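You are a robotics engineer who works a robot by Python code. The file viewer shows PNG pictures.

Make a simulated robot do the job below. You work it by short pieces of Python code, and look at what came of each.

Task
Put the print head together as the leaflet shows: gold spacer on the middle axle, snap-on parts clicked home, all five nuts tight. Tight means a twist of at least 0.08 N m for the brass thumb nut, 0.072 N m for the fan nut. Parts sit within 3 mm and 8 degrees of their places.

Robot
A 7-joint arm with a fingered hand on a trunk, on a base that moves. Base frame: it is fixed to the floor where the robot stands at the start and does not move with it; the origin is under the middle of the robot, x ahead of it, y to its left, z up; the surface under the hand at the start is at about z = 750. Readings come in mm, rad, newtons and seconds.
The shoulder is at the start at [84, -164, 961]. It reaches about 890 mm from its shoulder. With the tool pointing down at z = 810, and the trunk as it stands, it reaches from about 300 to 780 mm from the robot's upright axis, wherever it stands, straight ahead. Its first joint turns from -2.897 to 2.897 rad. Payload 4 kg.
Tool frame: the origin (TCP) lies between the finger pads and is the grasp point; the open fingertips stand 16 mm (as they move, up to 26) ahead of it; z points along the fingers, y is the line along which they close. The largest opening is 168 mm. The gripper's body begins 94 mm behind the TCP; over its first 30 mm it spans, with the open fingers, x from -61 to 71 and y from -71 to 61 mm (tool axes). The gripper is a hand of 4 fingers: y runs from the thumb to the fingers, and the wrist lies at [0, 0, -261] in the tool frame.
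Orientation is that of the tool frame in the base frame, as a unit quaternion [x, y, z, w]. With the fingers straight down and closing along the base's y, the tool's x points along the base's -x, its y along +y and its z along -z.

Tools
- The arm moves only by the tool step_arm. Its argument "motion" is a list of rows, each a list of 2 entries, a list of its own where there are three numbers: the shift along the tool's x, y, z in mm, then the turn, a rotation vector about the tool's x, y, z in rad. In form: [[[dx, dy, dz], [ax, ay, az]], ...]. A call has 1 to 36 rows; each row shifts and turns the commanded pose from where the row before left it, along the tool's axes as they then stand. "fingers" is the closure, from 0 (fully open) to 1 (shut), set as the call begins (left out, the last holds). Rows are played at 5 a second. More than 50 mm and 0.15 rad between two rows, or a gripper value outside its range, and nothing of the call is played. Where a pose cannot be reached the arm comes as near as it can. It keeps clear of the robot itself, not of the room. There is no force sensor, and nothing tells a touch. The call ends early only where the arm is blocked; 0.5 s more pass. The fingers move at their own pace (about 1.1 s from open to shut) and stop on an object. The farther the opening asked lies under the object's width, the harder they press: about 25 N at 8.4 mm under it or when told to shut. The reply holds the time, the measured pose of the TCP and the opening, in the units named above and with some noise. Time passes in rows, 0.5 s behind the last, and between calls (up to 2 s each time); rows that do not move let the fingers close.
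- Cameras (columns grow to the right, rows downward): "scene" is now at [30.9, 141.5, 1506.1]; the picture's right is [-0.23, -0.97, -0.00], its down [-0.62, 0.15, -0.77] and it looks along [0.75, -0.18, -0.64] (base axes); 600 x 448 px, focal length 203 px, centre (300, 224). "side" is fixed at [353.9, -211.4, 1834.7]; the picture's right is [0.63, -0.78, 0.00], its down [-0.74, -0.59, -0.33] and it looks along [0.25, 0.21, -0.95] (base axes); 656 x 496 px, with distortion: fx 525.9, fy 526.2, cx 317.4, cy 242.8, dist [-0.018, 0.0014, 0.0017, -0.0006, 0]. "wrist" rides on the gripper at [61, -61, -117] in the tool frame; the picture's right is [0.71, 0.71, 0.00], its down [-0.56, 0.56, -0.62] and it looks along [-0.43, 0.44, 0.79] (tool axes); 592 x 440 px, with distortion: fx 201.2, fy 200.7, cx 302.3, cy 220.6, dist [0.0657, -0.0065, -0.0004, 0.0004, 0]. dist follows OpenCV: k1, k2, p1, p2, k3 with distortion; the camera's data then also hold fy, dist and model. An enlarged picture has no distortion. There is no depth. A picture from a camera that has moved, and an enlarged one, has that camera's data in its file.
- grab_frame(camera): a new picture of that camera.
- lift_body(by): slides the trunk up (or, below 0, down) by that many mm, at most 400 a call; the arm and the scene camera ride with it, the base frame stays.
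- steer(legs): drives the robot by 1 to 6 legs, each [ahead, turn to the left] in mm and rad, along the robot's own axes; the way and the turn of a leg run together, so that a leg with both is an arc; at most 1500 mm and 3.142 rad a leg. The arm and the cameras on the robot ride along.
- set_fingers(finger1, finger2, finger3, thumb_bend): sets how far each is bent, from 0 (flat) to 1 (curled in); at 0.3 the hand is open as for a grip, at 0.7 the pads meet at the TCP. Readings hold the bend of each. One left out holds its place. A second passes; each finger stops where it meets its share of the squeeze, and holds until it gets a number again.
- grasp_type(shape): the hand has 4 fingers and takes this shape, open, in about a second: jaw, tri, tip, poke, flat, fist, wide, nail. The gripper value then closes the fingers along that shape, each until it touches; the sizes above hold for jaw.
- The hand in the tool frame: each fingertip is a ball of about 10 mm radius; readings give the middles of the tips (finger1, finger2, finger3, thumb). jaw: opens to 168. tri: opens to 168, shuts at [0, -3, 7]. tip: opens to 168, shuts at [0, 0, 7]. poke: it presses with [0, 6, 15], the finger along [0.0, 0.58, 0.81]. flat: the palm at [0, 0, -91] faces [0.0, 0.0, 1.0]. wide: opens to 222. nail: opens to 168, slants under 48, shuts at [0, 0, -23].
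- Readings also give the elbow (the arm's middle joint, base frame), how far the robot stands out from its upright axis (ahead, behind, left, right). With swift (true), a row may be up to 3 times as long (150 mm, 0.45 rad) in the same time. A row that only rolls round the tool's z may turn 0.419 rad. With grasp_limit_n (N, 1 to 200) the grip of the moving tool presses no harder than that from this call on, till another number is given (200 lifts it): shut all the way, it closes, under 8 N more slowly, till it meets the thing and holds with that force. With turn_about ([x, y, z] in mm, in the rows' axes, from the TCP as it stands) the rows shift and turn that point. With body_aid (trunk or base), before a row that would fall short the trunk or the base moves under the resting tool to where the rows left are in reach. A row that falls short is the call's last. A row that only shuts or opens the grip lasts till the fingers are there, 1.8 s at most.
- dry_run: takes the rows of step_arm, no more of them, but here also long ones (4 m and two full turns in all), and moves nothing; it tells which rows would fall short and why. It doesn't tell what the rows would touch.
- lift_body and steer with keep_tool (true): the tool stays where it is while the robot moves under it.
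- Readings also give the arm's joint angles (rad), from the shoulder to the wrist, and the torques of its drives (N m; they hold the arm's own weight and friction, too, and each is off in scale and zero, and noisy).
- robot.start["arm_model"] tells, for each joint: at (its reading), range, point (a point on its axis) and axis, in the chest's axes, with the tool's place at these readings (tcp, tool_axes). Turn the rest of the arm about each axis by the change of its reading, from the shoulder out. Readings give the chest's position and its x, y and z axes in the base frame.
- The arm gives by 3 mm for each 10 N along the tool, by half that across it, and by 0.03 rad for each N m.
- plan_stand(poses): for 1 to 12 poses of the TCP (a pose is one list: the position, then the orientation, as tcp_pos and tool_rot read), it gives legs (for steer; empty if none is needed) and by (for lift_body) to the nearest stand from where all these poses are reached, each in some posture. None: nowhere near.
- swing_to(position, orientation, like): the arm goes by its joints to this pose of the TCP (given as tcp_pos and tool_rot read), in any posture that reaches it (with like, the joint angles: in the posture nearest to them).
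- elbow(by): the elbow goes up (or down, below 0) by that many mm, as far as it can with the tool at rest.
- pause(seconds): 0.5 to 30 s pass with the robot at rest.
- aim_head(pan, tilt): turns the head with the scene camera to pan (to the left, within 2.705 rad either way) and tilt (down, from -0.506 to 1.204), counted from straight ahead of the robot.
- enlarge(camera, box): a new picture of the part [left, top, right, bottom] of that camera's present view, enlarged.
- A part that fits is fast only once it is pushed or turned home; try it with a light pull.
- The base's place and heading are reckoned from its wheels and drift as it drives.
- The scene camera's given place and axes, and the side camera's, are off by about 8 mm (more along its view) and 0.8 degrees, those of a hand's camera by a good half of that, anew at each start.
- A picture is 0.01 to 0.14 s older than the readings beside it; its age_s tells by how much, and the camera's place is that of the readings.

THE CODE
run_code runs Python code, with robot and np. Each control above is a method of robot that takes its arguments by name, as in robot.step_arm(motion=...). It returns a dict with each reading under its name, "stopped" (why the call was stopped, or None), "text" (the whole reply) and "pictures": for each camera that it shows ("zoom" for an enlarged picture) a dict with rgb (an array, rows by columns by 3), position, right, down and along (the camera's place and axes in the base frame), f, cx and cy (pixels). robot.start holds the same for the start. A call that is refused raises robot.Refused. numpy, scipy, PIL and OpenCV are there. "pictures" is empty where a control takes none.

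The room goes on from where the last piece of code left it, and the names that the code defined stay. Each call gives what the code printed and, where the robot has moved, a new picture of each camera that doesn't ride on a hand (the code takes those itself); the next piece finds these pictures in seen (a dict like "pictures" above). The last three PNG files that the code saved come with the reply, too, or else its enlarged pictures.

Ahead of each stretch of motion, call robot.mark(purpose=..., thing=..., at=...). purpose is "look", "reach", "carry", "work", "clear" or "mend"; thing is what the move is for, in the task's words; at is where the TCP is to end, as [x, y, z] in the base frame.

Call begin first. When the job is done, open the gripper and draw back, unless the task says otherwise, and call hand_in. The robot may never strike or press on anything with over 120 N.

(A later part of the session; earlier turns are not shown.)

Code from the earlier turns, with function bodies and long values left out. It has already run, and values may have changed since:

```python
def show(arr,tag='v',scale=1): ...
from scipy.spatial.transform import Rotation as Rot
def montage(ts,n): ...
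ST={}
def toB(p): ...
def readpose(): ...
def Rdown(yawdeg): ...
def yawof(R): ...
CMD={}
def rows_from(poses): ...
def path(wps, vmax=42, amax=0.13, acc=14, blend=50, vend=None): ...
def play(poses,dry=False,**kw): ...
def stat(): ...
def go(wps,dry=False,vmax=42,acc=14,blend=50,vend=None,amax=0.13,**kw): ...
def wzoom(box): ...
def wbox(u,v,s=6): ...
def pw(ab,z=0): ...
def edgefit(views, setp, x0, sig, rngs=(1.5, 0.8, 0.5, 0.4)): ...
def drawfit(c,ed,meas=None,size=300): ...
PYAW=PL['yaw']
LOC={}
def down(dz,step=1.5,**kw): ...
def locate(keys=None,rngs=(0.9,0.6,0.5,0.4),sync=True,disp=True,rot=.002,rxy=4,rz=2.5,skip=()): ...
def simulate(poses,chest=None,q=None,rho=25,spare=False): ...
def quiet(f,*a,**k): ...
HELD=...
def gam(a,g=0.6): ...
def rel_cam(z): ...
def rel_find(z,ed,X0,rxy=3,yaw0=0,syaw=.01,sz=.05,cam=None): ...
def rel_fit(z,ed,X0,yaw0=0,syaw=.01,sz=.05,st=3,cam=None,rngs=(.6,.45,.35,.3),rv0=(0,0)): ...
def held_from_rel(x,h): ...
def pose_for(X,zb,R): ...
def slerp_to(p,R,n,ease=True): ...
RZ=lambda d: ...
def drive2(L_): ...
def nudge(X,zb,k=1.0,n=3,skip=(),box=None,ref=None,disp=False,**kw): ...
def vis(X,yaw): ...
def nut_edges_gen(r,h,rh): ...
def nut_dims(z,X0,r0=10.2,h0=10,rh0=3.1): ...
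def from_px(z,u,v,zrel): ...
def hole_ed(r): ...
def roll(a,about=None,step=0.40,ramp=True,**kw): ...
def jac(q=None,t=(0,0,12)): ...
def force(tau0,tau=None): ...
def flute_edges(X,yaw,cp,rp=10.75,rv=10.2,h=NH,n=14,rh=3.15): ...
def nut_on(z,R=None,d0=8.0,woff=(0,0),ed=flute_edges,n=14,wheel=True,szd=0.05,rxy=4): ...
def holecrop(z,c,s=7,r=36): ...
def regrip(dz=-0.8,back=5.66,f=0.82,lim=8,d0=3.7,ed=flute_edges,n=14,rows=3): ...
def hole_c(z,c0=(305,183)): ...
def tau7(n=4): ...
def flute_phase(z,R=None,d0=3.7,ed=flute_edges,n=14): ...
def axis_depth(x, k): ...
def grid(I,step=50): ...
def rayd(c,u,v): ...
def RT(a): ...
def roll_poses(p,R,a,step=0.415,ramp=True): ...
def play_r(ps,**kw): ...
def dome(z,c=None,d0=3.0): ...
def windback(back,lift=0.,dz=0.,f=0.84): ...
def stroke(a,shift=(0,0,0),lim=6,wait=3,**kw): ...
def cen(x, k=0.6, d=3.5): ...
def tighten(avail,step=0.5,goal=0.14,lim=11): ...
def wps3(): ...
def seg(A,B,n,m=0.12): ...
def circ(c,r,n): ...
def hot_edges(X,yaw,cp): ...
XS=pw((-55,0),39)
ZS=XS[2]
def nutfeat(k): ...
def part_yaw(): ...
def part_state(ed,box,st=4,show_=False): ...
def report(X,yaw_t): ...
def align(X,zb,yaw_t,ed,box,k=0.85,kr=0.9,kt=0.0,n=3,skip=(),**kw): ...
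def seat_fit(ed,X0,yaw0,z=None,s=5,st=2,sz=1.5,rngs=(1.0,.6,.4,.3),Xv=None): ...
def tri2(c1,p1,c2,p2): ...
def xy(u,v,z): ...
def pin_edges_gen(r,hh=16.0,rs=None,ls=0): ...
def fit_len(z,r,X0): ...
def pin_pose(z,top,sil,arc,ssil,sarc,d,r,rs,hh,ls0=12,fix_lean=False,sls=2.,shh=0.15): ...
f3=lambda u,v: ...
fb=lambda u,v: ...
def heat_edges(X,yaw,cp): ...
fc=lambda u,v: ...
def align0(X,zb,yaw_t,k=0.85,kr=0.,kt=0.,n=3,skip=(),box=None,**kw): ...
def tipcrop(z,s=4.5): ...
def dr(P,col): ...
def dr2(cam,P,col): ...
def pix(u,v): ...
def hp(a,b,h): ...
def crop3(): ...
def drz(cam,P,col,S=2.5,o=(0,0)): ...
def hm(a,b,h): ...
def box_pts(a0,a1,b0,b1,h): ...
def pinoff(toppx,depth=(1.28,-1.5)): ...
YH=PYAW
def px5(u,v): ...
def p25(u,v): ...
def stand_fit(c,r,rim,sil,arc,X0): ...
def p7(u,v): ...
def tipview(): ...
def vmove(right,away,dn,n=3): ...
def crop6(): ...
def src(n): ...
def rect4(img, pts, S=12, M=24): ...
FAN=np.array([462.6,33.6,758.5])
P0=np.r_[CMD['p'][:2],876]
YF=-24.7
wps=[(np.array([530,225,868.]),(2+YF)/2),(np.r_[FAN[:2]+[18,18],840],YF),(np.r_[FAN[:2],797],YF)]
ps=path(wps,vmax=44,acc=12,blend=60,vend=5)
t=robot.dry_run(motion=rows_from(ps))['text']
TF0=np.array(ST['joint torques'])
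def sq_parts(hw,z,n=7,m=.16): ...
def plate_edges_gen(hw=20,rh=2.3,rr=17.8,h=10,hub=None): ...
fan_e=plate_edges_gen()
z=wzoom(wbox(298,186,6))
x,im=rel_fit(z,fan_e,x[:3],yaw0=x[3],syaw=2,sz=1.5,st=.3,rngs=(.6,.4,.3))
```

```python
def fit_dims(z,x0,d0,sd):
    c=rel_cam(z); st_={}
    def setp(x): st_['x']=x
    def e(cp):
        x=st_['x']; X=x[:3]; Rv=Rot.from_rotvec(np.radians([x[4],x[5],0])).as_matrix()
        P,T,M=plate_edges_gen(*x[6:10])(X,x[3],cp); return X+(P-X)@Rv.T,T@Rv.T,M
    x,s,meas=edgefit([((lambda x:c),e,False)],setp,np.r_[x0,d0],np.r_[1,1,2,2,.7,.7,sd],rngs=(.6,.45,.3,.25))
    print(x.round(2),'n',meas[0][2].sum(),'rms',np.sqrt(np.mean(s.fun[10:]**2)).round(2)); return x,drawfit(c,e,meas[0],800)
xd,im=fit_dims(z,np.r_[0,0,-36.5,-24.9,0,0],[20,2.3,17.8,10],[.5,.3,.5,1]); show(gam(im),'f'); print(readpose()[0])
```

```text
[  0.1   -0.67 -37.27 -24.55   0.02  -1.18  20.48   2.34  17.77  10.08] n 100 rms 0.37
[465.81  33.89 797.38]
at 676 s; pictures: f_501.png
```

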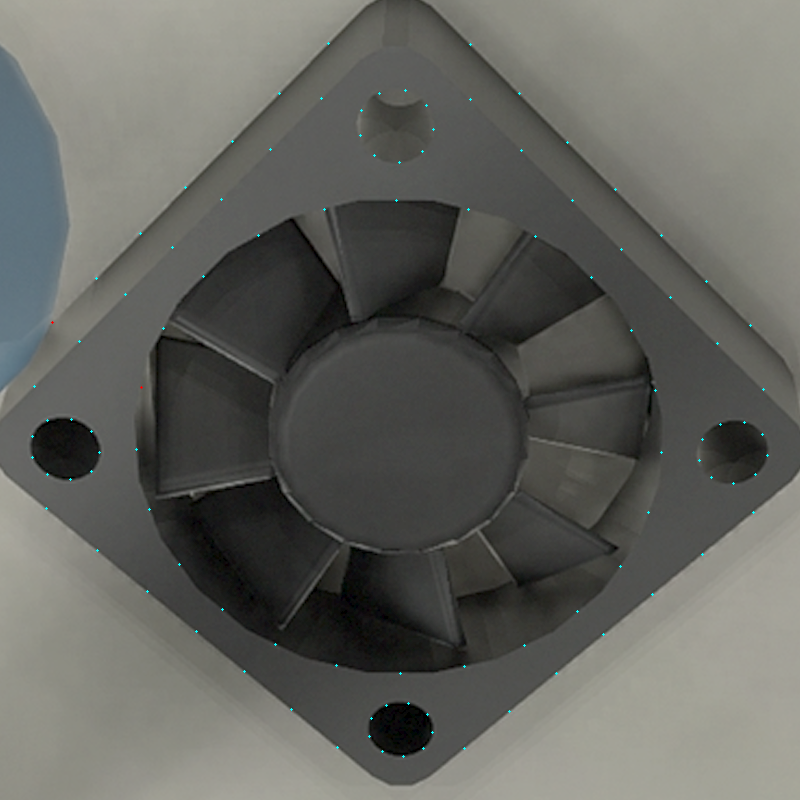

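```python
fan_e=plate_edges_gen(20.5,2.35,17.77,10.)
def glide(d,yaw,rv=(0,0,0),prof=((.35,.15),(.75,.42),(1,.72),(1,.92),(1,1)),**kw):
    # move by d, to the yaw, with a small extra turn rv (deg) that is then taken as the new 'straight down'
    p=CMD['p'].copy(); y0=yawof(CMD['R']); dy=(yaw-y0+180)%360-180
    play([(p+[d[0]*a,d[1]*a,d[2]*b],Rot.from_rotvec(np.radians(rv)*a).as_matrix()@Rdown(y0+dy*a)) for a,b in prof],**kw); CMD['R']=Rdown(yaw); stat()
glide([0.1+0.75,-0.67,-30.2],-24.55,rv=(0,-1.2,0)); print(force(TF0).round(2))
FBX=wbox(300,216,5)
z2=wzoom(FBX); x2,im2=rel_fit(z2,fan_e,[0,0,-7.2],yaw0=-24.6,syaw=1,sz=1,st=0.7,rngs=(1.5,1,.6,.4,.3)); show(montage([gam(z2['rgb']),gam(im2)],2),'a')
```

```text
t 677.4 read-cmd [0.66 1.49 0.48] [-0.01  0.09 -0.13] cmd [463.45  32.93 766.8 ] -24.6 w 56.5 tips [0.1, 38.4, 7.1] [0.6, -37.1, 5.4] 
 q [1.129, -2.061, 0.548, 2.457, -0.002, 0.138, 1.028] tau [-0.32, -0.29, -9.54, -1.46, -0.01, -0.06, 0.06] chest z 1102.6
[ 0.49  0.34 -3.38 -0.01]
rel [  0.29   0.31  -7.86 -24.42   0.15  -0.2 ] n 98 rms 0.36
at 677 s; pictures: scene, side, a_502.png
```

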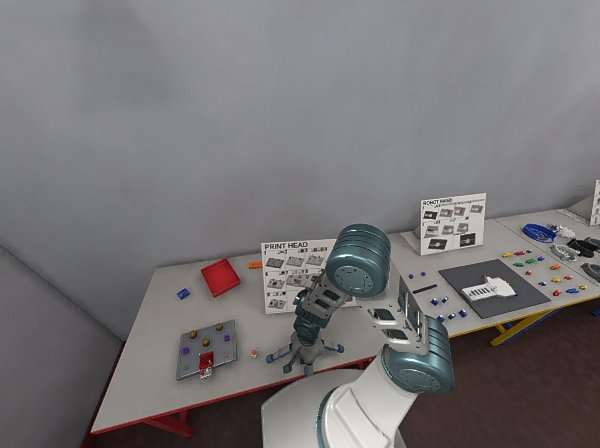

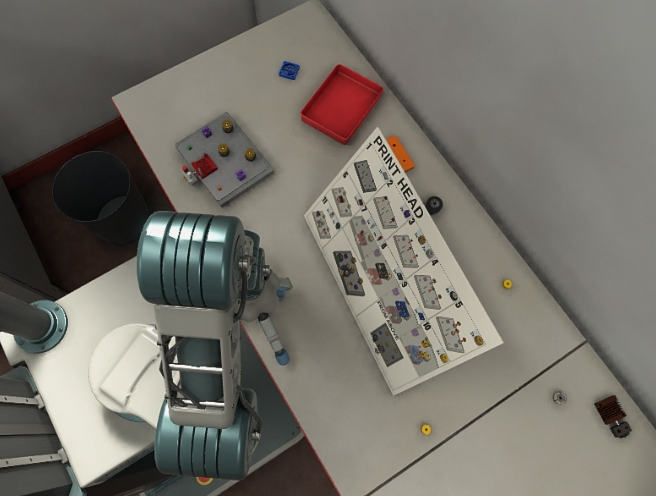

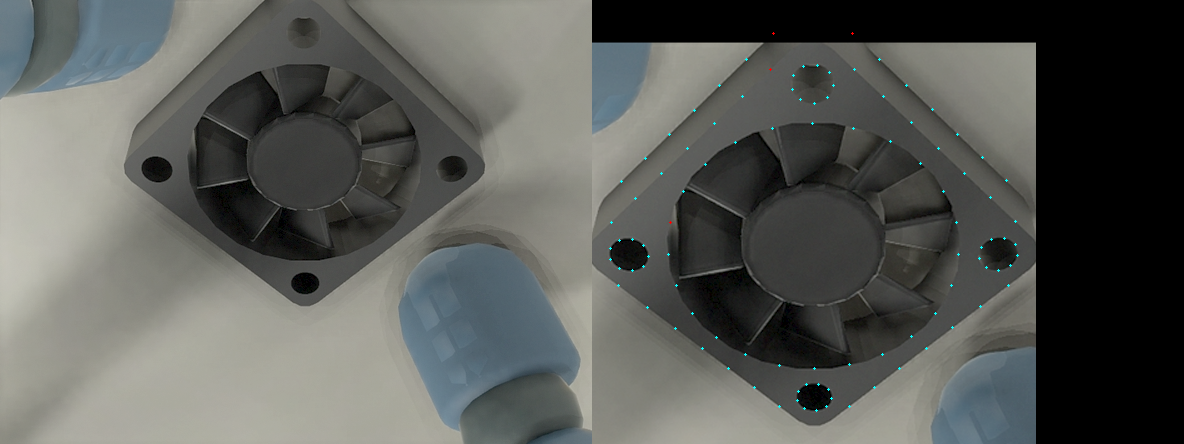

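```python
TF0=np.array(ST['joint torques']); FBX=wbox(300,205,5)
p=CMD['p']+[0.2,0.2,-1.4]
play(slerp_to(p,CMD['R'],2)+[(p,CMD['R'])]*2,fingers=1.0,grasp_limit_n=10); stat(); print(ST['fingertips'],force(TF0).round(2))
za=wzoom(FBX); xa,ima=rel_fit(za,fan_e,[0,0,-6.8],yaw0=-24.5,syaw=1,sz=1,st=1,rngs=(1.5,1,.6,.4,.3))
robot.mark(purpose='carry',thing='fan',at=list(toB(pw((-55,0),29))))
play([(p+[0,0,d],CMD['R']) for d in (1.5,4,7.5,12)]); stat(); print(ST['fingertips'],force(TF0).round(2))
zb=wzoom(FBX); xb,imb=rel_fit(zb,fan_e,xa[:3],yaw0=xa[3],syaw=1,sz=1,st=4,rngs=(1.5,1,.6,.4,.3)); show(montage([gam(ima),gam(imb),gam(zb['rgb'])],3))
```

```text
t 679.5 read-cmd [-0.13  0.39 -0.13] [-0.1   0.02 -0.13] cmd [463.65  33.13 765.4 ] -24.6 w 39.9 tips [0.3, 27.1, 6.2] [-0.6, -28.2, 6.0] 
 q [1.129, -2.063, 0.553, 2.459, -0.002, 0.133, 1.028] tau [-0.4, -0.08, -8.91, -1.25, -0.1, 0.03, 0.04] chest z 1102.6
[[104.5, 0.1, 1.9], [0.3, 27.1, 6.2], [-104.4, 0.3, 1.9], [-0.6, -28.2, 6.0]] [ 0.3  -0.05  2.09 -0.02]
rel [ -1.42   0.92  -6.75 -24.09   0.16  -0.09] n 86 rms 0.37
t 680.7 read-cmd [0.66 0.78 0.78] [-0.01  0.09 -0.13] cmd [463.65  33.13 777.4 ] -24.6 w 39.9 tips [0.3, 27.1, 6.2] [-0.6, -28.2, 6.0] 
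 q [1.126, -2.061, 0.501, 2.471, -0.002, 0.173, 1.031] tau [-0.49, 0.01, -9.04, -1.69, -0.02, 0.09, 0.02] chest z 1102.6
[[97.0, 0.0, 5.7], [0.3, 27.1, 6.2], [-98.0, 0.3, 5.0], [-0.6, -28.2, 6.0]] [-0.01  0.04  0.81 -0.04]
rel [ -1.47   1.02  -6.83 -24.03   0.19  -0.43] n 87 rms 0.47
at 681 s; pictures: scene, side, v_503.png
```

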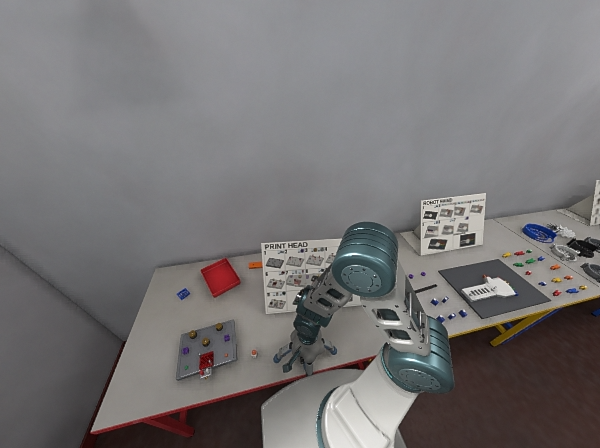

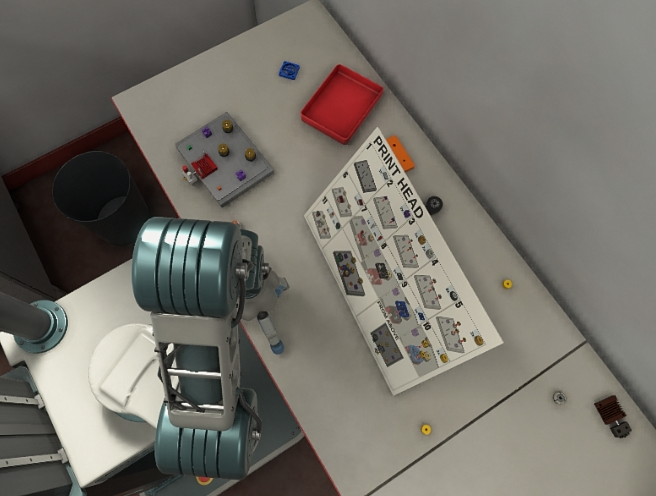

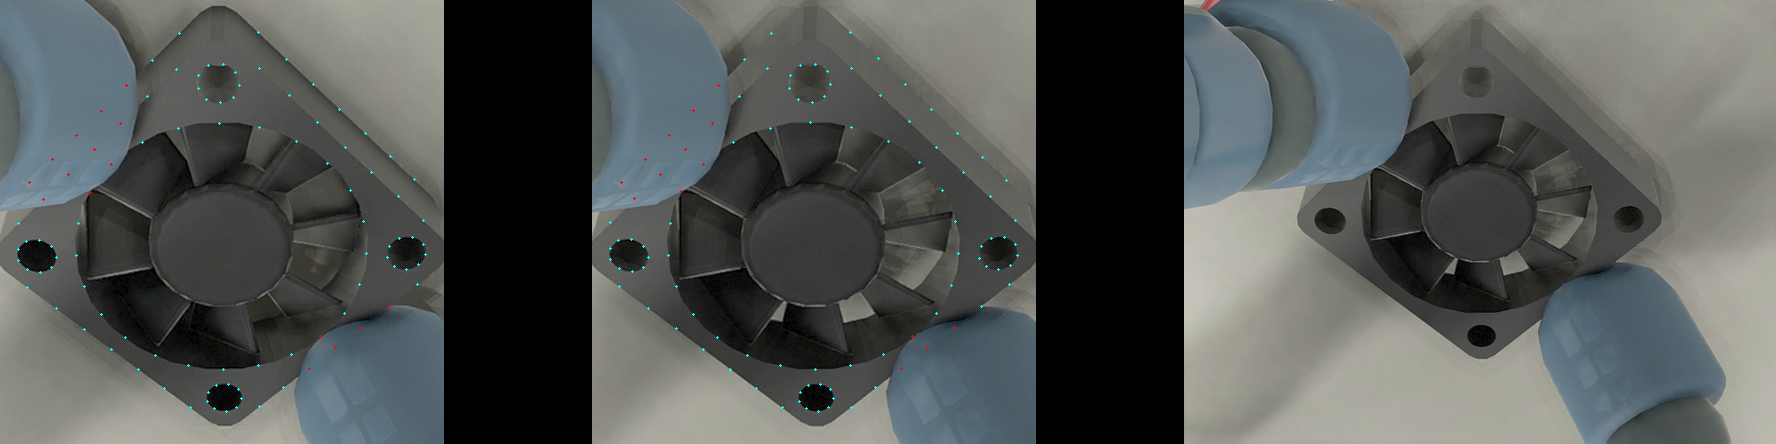

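```python
held_from_rel(xb,10.0); HELD['sz']=0.5
YP_=PYAW-90
def flatR(yaw_t):
    d=CMD['R']@HELD['xdir']; return RZ(yaw_t-np.degrees(np.arctan2(d[1],d[0])))@CMD['R']
R1=flatR(YP_); tp=pose_for(XS,ZS+8,R1); y1=yawof(R1); print(y1,tp); p=CMD['p']; y0=yawof(CMD['R'])
wps=[(np.r_[p[:2]+[14,8],855],y0),(np.array([560,160,864.]),-62),(np.r_[tp[:2]+[-3,-6],862],y1),(tp,y1)]
ps=path(wps,vmax=36,acc=8,blend=50,vend=3,amax=0.13); print(len(ps)); simulate(ps+[(tp-[0,0,35],R1)],rho=30,spare=True); t=robot.dry_run(motion=rows_from(ps+[(tp-[0,0,35],R1)]))['text']; print(t[:200])
assert t.startswith('every')
play(ps); stat(); TF0=np.array(ST['joint torques']); print(ST['fingertips'])
w=robot.grab_frame(camera='wrist')['pictures']['wrist']
z,imc,xc=part_state(fan_e,FBX); print(xc.round(2)); show(montage([gam(w['rgb']),gam(z['rgb']),gam(imc)],3))
LOC['bias']=np.array([-2.,0,0]); SK=('axM','axL','axR','heat','stB','stA'); locate(sync=False,disp=True,rxy=7,skip=SK); report(XS,YP_)
```

```text
-104.59894815763569 [620.34 325.74 837.64]
18
sim: end q [ 0.49 -1.8   0.92  1.4   0.    0.82  2.81] err 0.0 min clearance (arm-leaf, arm-wall, hand-leaf, hand-wall) [198. 410. 101. 354.] at end [257. 410. 188. 354.]
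every row is in reach
fingertips at the last pose, as now bent (base frame): [[715.0, 306.0, 798.0], [614.0, 305.0, 797.0], [526.0, 355.0, 798.0], [628.0, 358.0, 797.0]]
t 684.7 read-cmd [ 2.28  0.22 -0.36] [-0.16  0.13  0.08] cmd [620.34 325.74 837.64] -104.6 w 39.9 tips [0.3, 27.1, 6.2] [-0.6, -28.2, 6.0] 
 q [0.485, -1.796, 0.843, 1.401, 0.0, 0.902, 2.8] tau [0.0, -0.58, -15.69, -5.04, 0.08, -0.11, -0.01] chest z 1101.6
[[97.0, 0.0, 5.7], [0.3, 27.1, 6.2], [-98.0, 0.3, 5.0], [-0.6, -28.2, 6.0]]
[   0.74    1.53   -7.23 -104.11   -0.54   -0.11]
sight [618.77 326.36 837.12] yaw -104.75 tilt [-0.24 -0.25] | -cmd [-1.58  0.62 -0.52] -0.15 | -read [-3.86  0.41 -0.16] 
   fix [-1.87 -0.68  0.38 -0.15  0.1  -0.29] sd [0.22 0.21 0.1 ] {'pegG': 25, 'pegO': 30, 'clipL': 41, 'nutM': 34, 'nutL': 24, 'nutR': 9} rms 0.94
off [-1.67  0.42  7.07] yaw -0.18 lean [0.1 0.8] rms 0.94 F [0. 0. 0. 0.] in hand [ 0.33 -1.67  7.23]
at 685 s; pictures: scene, side, v_504.png, loc_505.png
```

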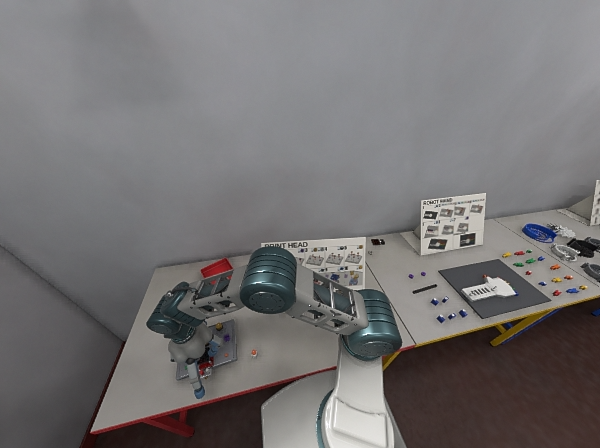

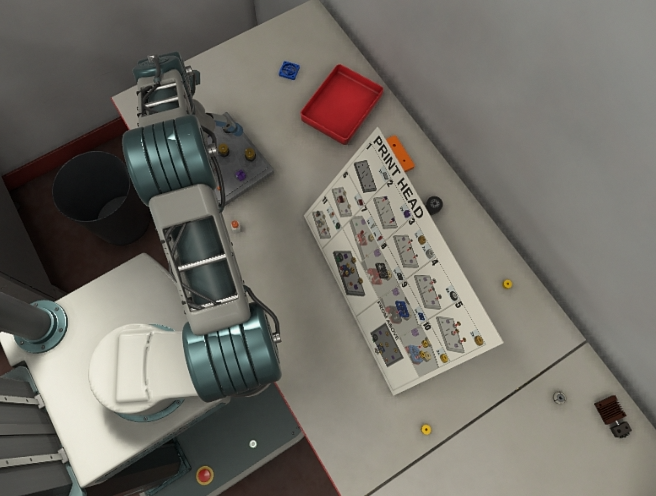

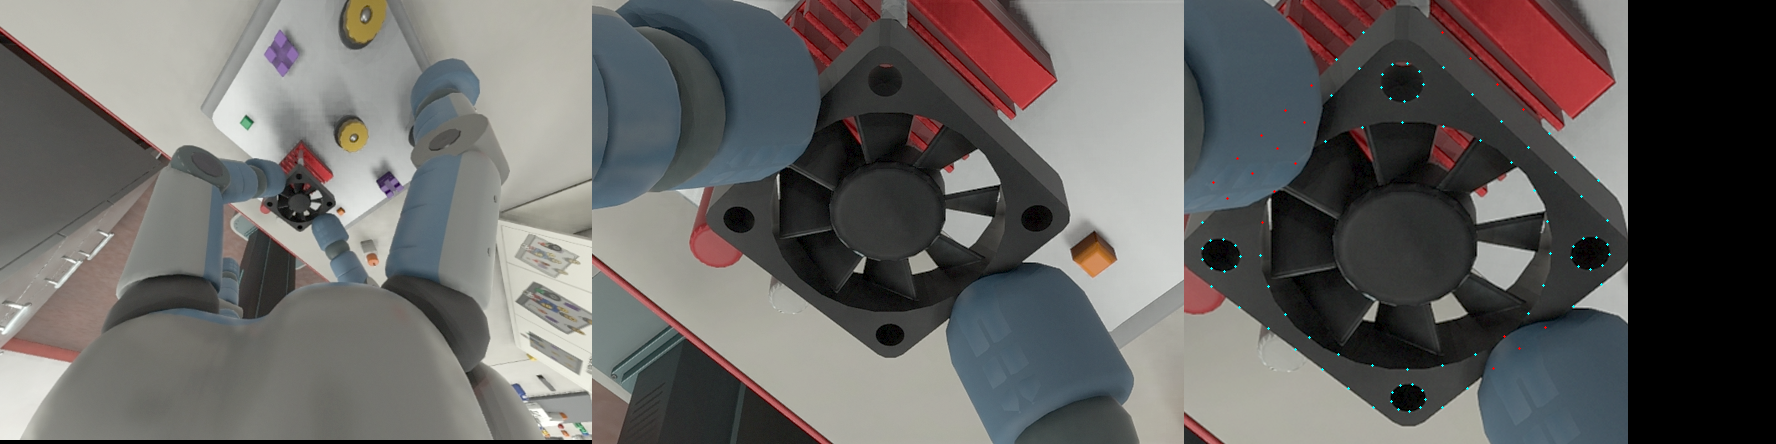

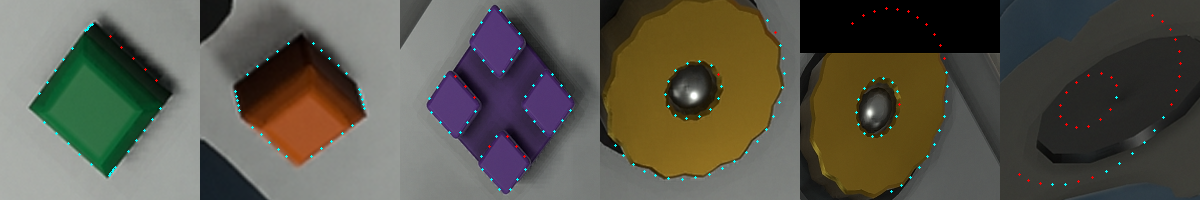

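```python
SK=('axM','axL','axR','heat','stB','stA','nutR')
z,im=align(XS,ZS+1.2,YP_,fan_e,FBX,skip=SK); show(montage([gam(z['rgb']),gam(im)],2))
```

```text
off [-0.06  0.72  1.41] yaw -0.11 lean [0.2 0.8] rms 0.82 F [-0.07 -0.3   0.46  0.05] in hand [ 0.31 -1.65  7.28]
at 686 s; pictures: scene, side, loc_506.png, v_507.png
```

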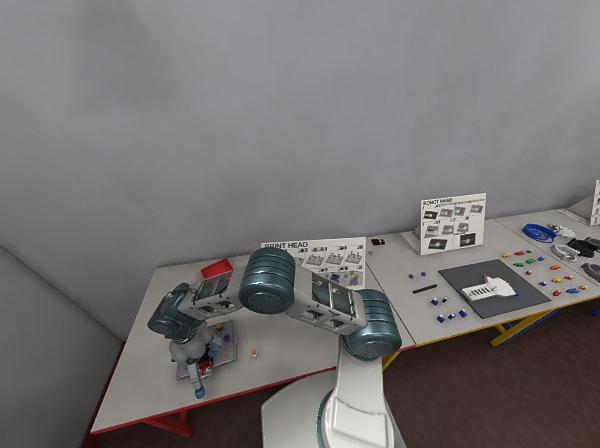

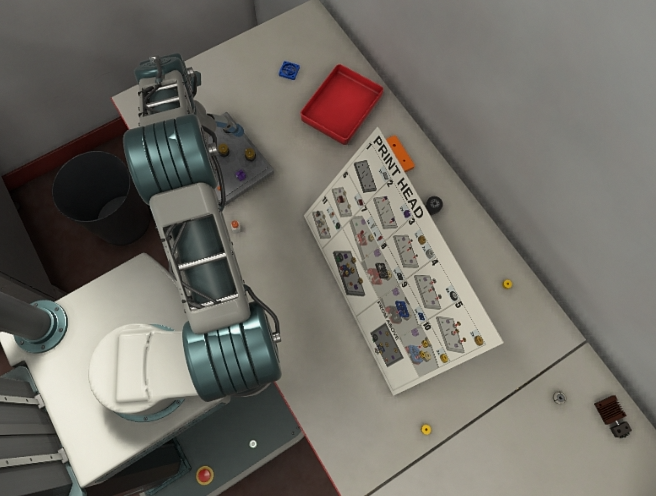

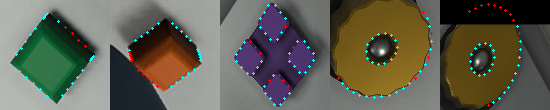

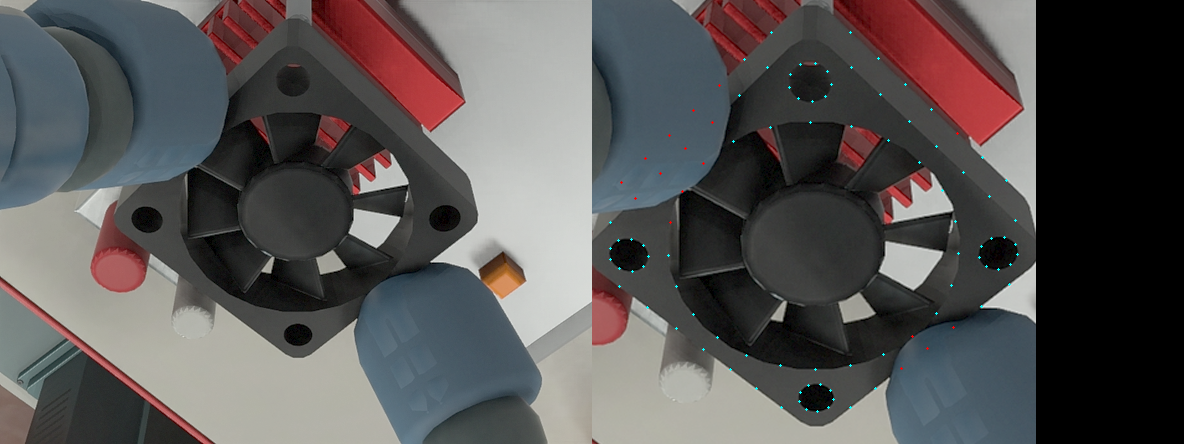

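```python
z,im=align(XS,ZS-2,YP_,fan_e,FBX,skip=SK,k=0.85); show(montage([gam(z['rgb']),gam(im)],2))
```

```text
off [-0.54 -0.1  -3.1 ] yaw -0.1 lean [-0.1  0.8] rms 0.84 F [-0.01 -0.35  0.22  0.04] in hand [ 0.4  -1.7   7.17]
at 686 s; pictures: scene, side, loc_508.png, v_509.png
```

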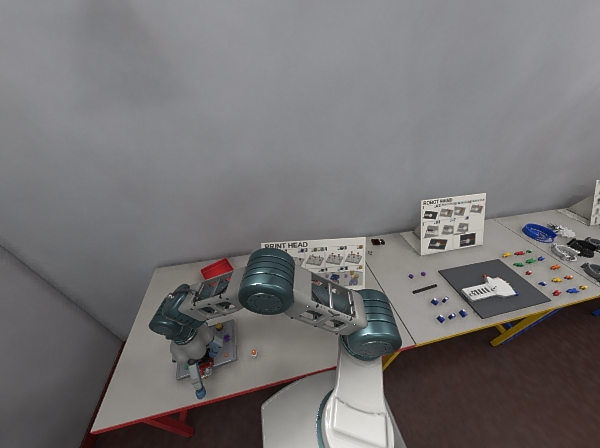

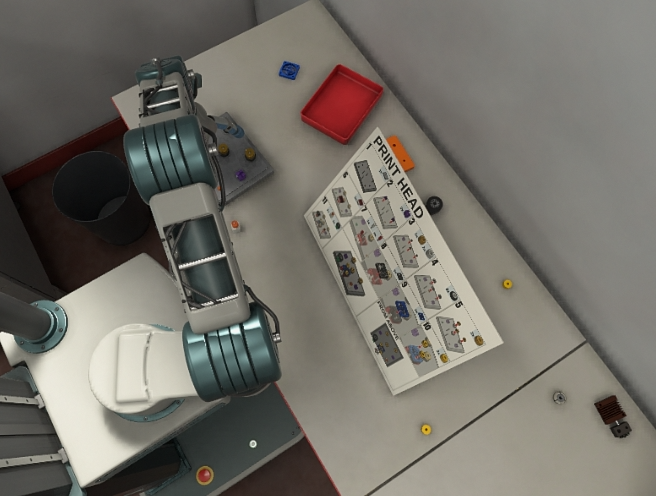

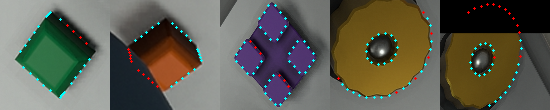

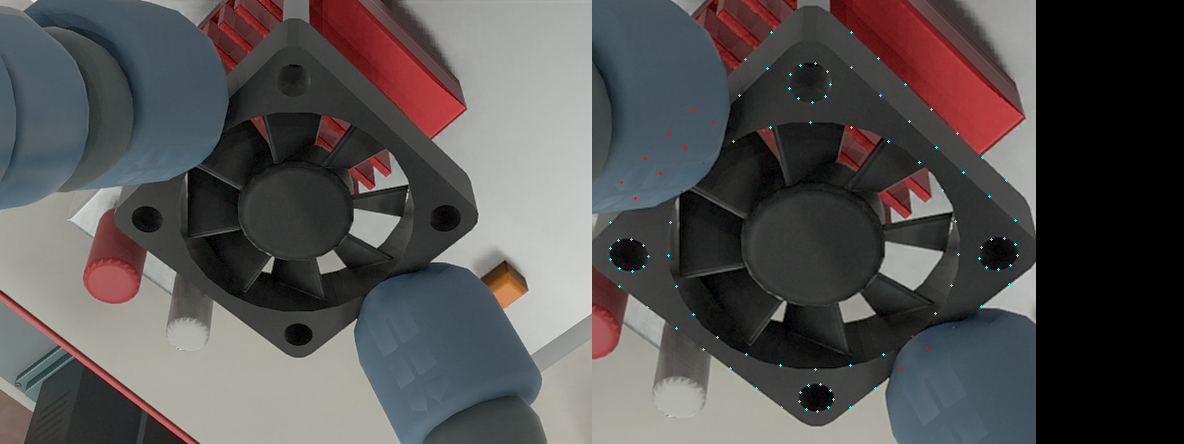

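```python
SK=SK+('pegO',)
for zb_,n_ in ((-14,4),(-26.7,5)):
    z,im=align(XS,ZS+zb_,YP_,fan_e,FBX,skip=SK,k=0.7,n=n_)
    F=force(TF0); a=LOC['R']@HELD['axis']
    if F[2]>2.5 or np.degrees(np.hypot(*a[:2]))>2.5: break
show(montage([gam(z['rgb']),gam(im)],2))
```

```text
off [  0.17  -0.18 -13.94] yaw -0.04 lean [0.2 0.9] rms 0.92 F [ 0.09 -0.15  0.51  0.05] in hand [ 0.35 -1.67  7.22]
off [  0.17   0.4  -26.35] yaw -0.05 lean [0.1 0.8] rms 0.86 F [0.2  0.08 1.24 0.04] in hand [ 0.33 -1.66  7.3 ]
at 689 s; pictures: scene, side, loc_510.png, loc_511.png, v_512.png
```

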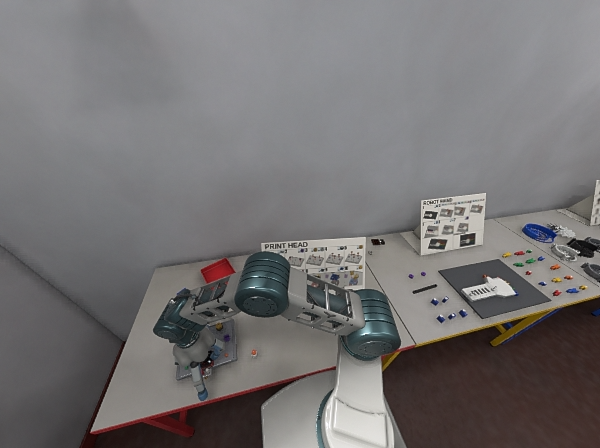

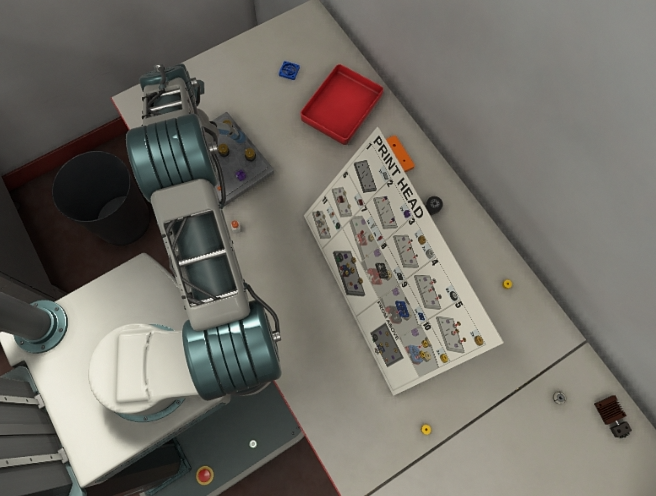

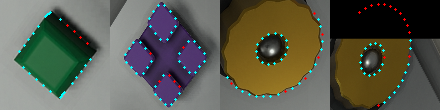

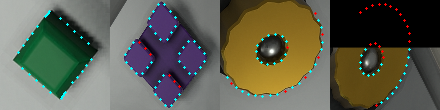

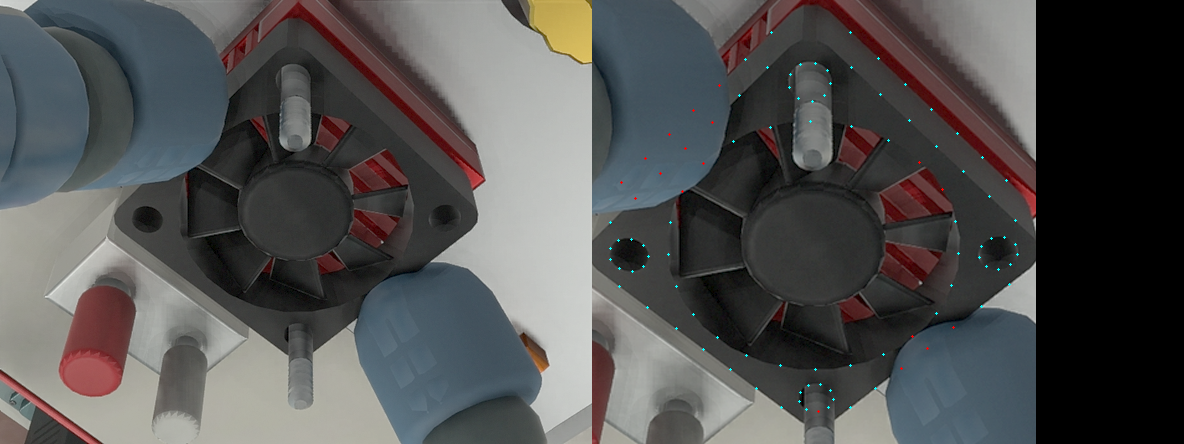

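```python
CMD['p']=LOC['p'].copy(); down(0.6)
robot.mark(purpose='clear',thing='fan',at=list(toB(CMD['p']+[0,0,12])))
p,R=CMD['p'].copy(),CMD['R'].copy()
play([(p,R),(p+[0,0,1],R),(p+[0,0,5],R),(p+[0,0,12],R)],fingers=0.665); stat()
quiet(locate,sync=False,disp=False,skip=SK); print(LOC['rms'])
xf,im=seat_fit(fan_e,pw((-55,0),22),PYAW,s=5); show(gam(im))
```

```text
t 688.9 read-cmd [ 2.33 -0.35  1.02] [-0.17  0.02 -0.19] cmd [620.6  326.34 803.16] -104.2 w 39.9 tips [0.3, 27.1, 6.2] [-0.6, -28.2, 6.0] 
 q [0.475, -1.782, 0.915, 1.403, 0.0, 0.826, 2.798] tau [0.21, -0.43, -15.11, -4.28, -0.04, 0.02, 0.02] chest z 1101.6
t 690.9 read-cmd [ 2.52 -0.57  0.52] [-0.16  0.13 -0.19] cmd [620.6  326.34 815.16] -104.2 w 57.3 tips [0.1, 37.8, 6.1] [-0.6, -37.1, 7.5] 
 q [0.473, -1.78, 0.888, 1.407, 0.0, 0.85, 2.796] tau [0.34, -0.36, -15.66, -4.88, 0.0, -0.07, 0.05] chest z 1101.6
0.9190767908909232
seat offset [-0.38 -0.49 -0.25 -0.07  0.07  0.01] n 97 rms 0.58
at 691 s; pictures: scene, side, loc_513.png, v_514.png
```

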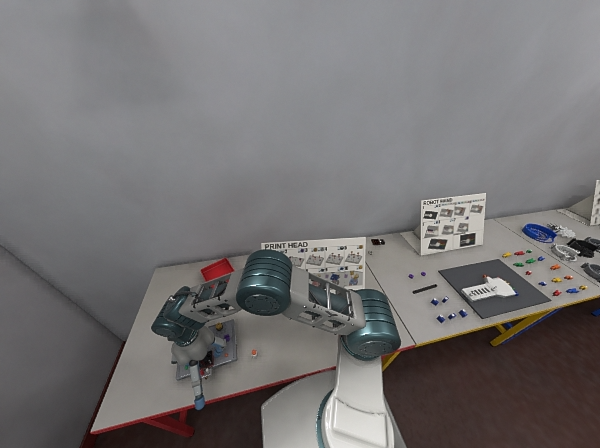

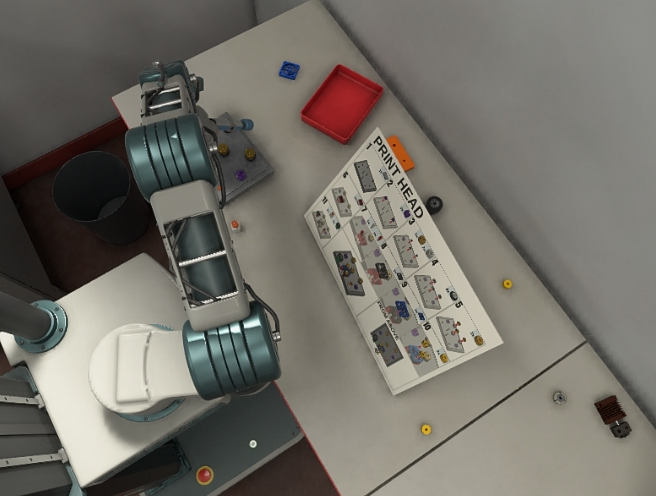

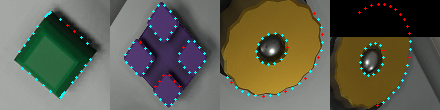

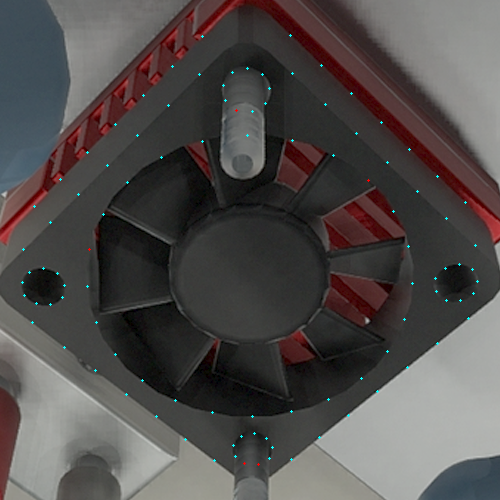

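```python
FANS=pw((-55,0),21.8)+np.r_[xf[:2],0]
GRD=np.array([950.2,358.,756.9]); YG=-70.9
CMD['p']=LOC['p'].copy()
robot.mark(purpose='reach',thing='fan guard',at=list(toB(np.r_[GRD[:2],766])))
go([(np.r_[CMD['p'][:2],845],None),(np.r_[CMD['p'][:2]+[6,8],866],-96)],vmax=30,acc=12,blend=15)
drive2(131)
wps=[(np.r_[GRD[:2]+[-25,-3],850],YG),(np.r_[GRD[:2],795],YG)]
ps=path(wps,vmax=44,acc=12,blend=50,vend=5); print(len(ps)); simulate(ps+[(np.r_[GRD[:2],765],Rdown(YG))],rho=40,spare=True)
t=robot.dry_run(motion=rows_from(ps+[(np.r_[GRD[:2],765],Rdown(YG))]))['text']; print(t[:300])
assert t.startswith('every')
play(ps); stat(); TF0=np.array(ST['joint torques'])
g_e=plate_edges_gen(20.5,2.35,17.77,8.)
z=wzoom(wbox(300,186,6)); x,im=rel_find(z,g_e,np.r_[0,0,757.5-readpose()[0][2]],rxy=7,yaw0=YG,syaw=2,sz=1.5)
xd,im=fit_dims(z,np.r_[x,0,0],[20.5,2.35,17.8,8],[.5,.3,.5,1.5]); show(montage([gam(z['rgb']),gam(im)],2),'f'); print(readpose()[0])
```

```text
t 692.1 read-cmd [ 1.52 -0.12  1.69] [-0.16  0.23  0.23] cmd [627.09 333.95 866.  ] -96.0 w 57.2 tips [0.1, 37.8, 6.1] [-0.6, -37.1, 7.5] 
 q [0.463, -1.772, 0.81, 1.349, 0.0, 0.988, 2.648] tau [0.21, -0.57, -15.54, -5.11, 0.0, -0.08, 0.05] chest z 1103.5
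base [317.7, 42.3, -0.336] [287.28 142.4 ]
t 693.5 read-cmd [ 1.52 -0.12  1.69] [-0.05  0.22  0.23] cmd [752.74 291.32 865.78] -96.1 w 57.2 tips [0.1, 37.8, 6.1] [-0.6, -37.1, 7.5] 
 q [0.463, -1.772, 0.812, 1.349, 0.0, 0.986, 2.651] tau [-0.07, 0.03, -15.42, -5.16, 0.14, -0.13, -0.01] chest z 1104.6
10
sim: end q [-0.27 -0.76  1.4   0.6  -0.    1.14  1.94] err 0.0 min clearance (arm-leaf, arm-wall, hand-leaf, hand-wall) [124. 114. 153.  80.] at end [124. 114. 262.  80.]
every row is in reach
fingertips at the last pose, as now bent (base frame): [[1068.0, 403.0, 779.0], [964.0, 326.0, 761.0], [834.0, 321.0, 781.0], [939.0, 397.0, 760.0]]
t 695.9 read-cmd [0.39 0.72 1.18] [0.15 0.12 0.09] cmd [950.2 358.  795. ] -70.9 w 57.2 tips [0.1, 37.8, 6.1] [-0.6, -37.1, 7.5] 
 q [-0.25, -0.792, 1.346, 0.613, -0.005, 1.185, 1.948] tau [-0.03, -0.61, -17.51, -5.59, 0.08, -0.09, 0.06] chest z 1109.1
rel [  1.96   1.09 -38.09 -70.22] along tool [ 2.21 -0.39 38.09] n 100 rms 0.17
[  1.95   1.08 -38.12 -70.19  -0.04  -0.11  20.52   2.35  17.77   7.93] n 100 rms 0.16
[950.59 358.72 796.18]
at 696 s; pictures: scene, side, f_515.png
```

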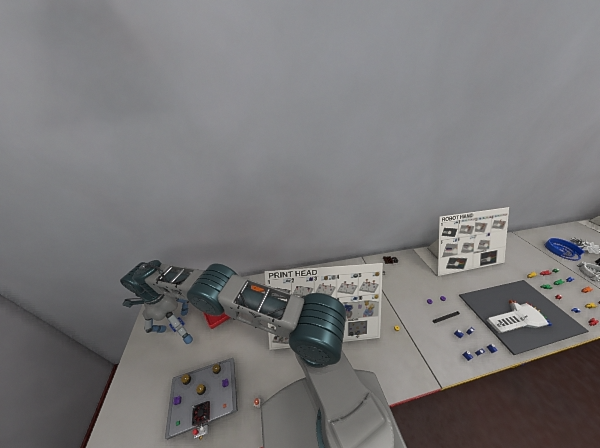

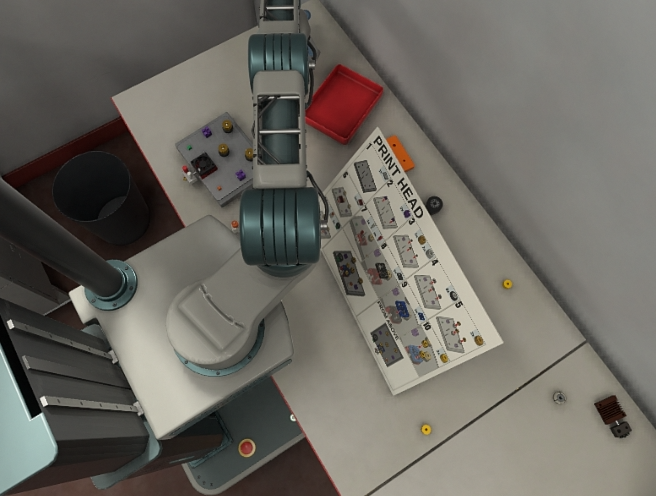

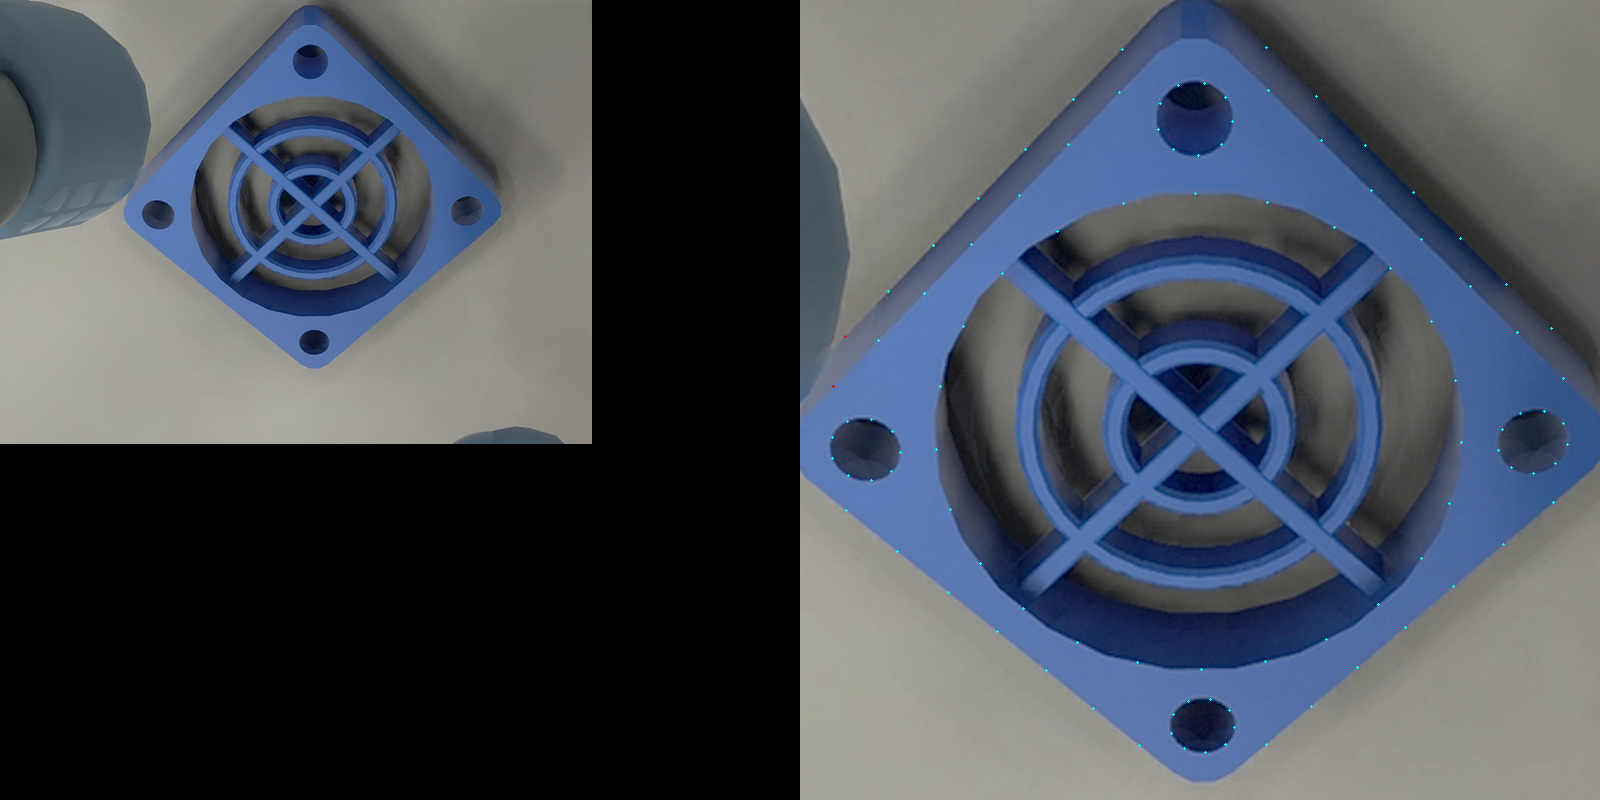

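```python
glide([1.95-0.3,1.08+0.6,-38.12+9.6],-70.2); TF1=np.array(ST['joint torques']); print(force(TF0).round(2))
z2=wzoom(FBX); x2,im2=rel_fit(z2,g_e,[0,0,-9.5],yaw0=-70.2,syaw=1,sz=1,st=0.7,rngs=(1.5,1,.6,.4,.3)); show(montage([gam(z2['rgb']),gam(im2)],2),'a')
```

```text
t 697.9 read-cmd [ 0.84  1.27 -0.  ] [ 0.15  0.12 -0.03] cmd [951.85 359.68 766.48] -70.2 w 57.6 tips [0.1, 37.8, 6.1] [-0.6, -37.1, 7.5] 
 q [-0.298, -0.731, 1.408, 0.592, -0.003, 1.143, 1.927] tau [-0.05, -0.18, -17.95, -5.81, -0.04, -0.07, 0.03] chest z 1109.1
[ 0.    0.09 -0.87 -0.03]
rel [ -0.45  -1.29  -9.58 -69.95  -0.03  -0.17] n 102 rms 0.23
at 698 s; pictures: scene, side, a_516.png
```

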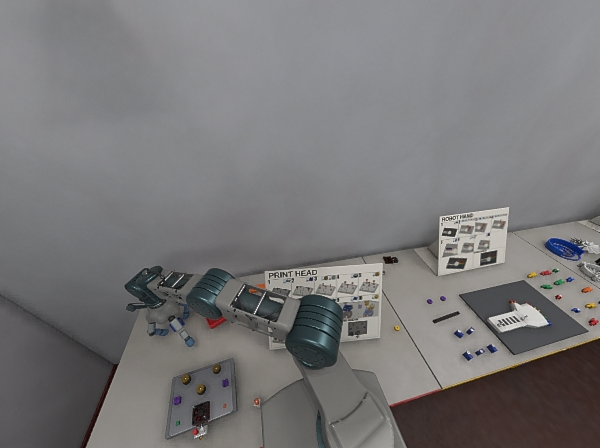

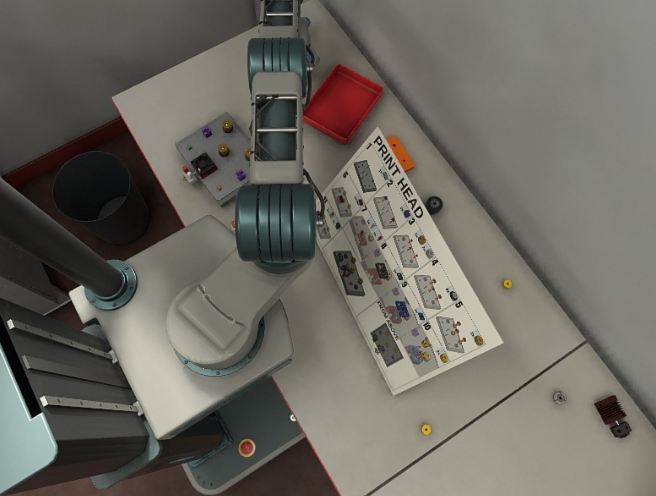

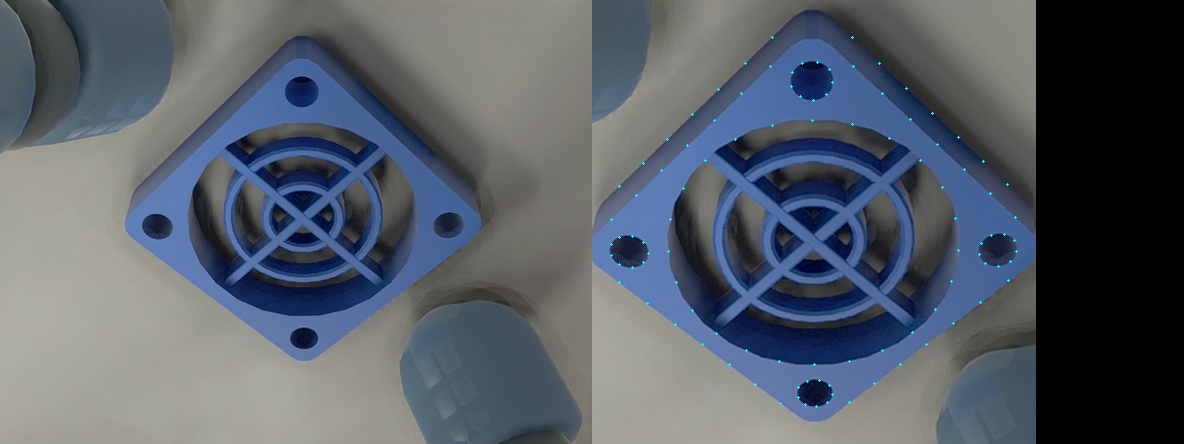

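```python
TF0=np.array(ST['joint torques'])
p=CMD['p']+[-0.5,-0.9,-2.2]
play(slerp_to(p,CMD['R'],2)+[(p,CMD['R'])]*2,fingers=1.0,grasp_limit_n=8); stat(); print(ST['fingertips'],force(TF0).round(2))
za=wzoom(FBX); xa,ima=rel_fit(za,g_e,[0,0,-8.5],yaw0=-70,syaw=1,sz=1,st=1,rngs=(1.5,1,.6,.4,.3))
robot.mark(purpose='carry',thing='fan guard',at=list(toB(pw((-55,0),39))))
play([(p+[0,0,d],CMD['R']) for d in (1.2,3,5.5,8)]); stat(); print(ST['fingertips'],force(TF0).round(2))
zb=wzoom(FBX); xb,imb=rel_fit(zb,g_e,xa[:3],yaw0=xa[3],syaw=1,sz=1,st=4,rngs=(1.5,1,.6,.4,.3)); show(montage([gam(ima),gam(imb),gam(zb['rgb'])],3))
```

```text
t 699.1 read-cmd [ 0.04 -0.43  2.5 ] [ 0.05 -0.01 -0.14] cmd [951.35 358.78 764.28] -70.2 w 35.6 tips [0.1, 30.0, 6.9] [0.3, -26.5, 6.6] 
 q [-0.288, -0.744, 1.405, 0.599, 0.0, 1.138, 1.927] tau [-0.71, 0.05, -16.86, -5.08, -0.15, -0.12, 0.07] chest z 1109.1
[[122.9, 0.6, -12.4], [0.1, 30.0, 6.9], [-122.5, 0.0, -12.1], [0.3, -26.5, 6.6]] [ 0.21 -0.49  2.43  0.04]
rel [  0.49  -0.91  -9.72 -69.93   0.02  -0.08] n 86 rms 0.22
t 700.5 read-cmd [ 1.34 -0.23  0.1 ] [ 0.03  0.1  -0.03] cmd [951.35 358.78 772.28] -70.2 w 30.6 tips [-0.7, 21.4, 4.7] [-0.1, -20.2, 4.5] 
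 q [-0.279, -0.754, 1.389, 0.607, -0.003, 1.145, 1.93] tau [-0.77, 0.15, -17.72, -5.92, -0.04, 0.02, 0.03] chest z 1109.1
[[103.8, 0.0, 1.8], [-0.7, 21.4, 4.7], [-103.4, 0.2, 1.2], [-0.1, -20.2, 4.5]] [ 0.19 -0.03 -0.04  0.  ]
rel [  1.09   0.31  -7.76 -69.33   1.32  -2.6 ] n 37 rms 1.35
at 700 s; pictures: scene, side, v_517.png
```

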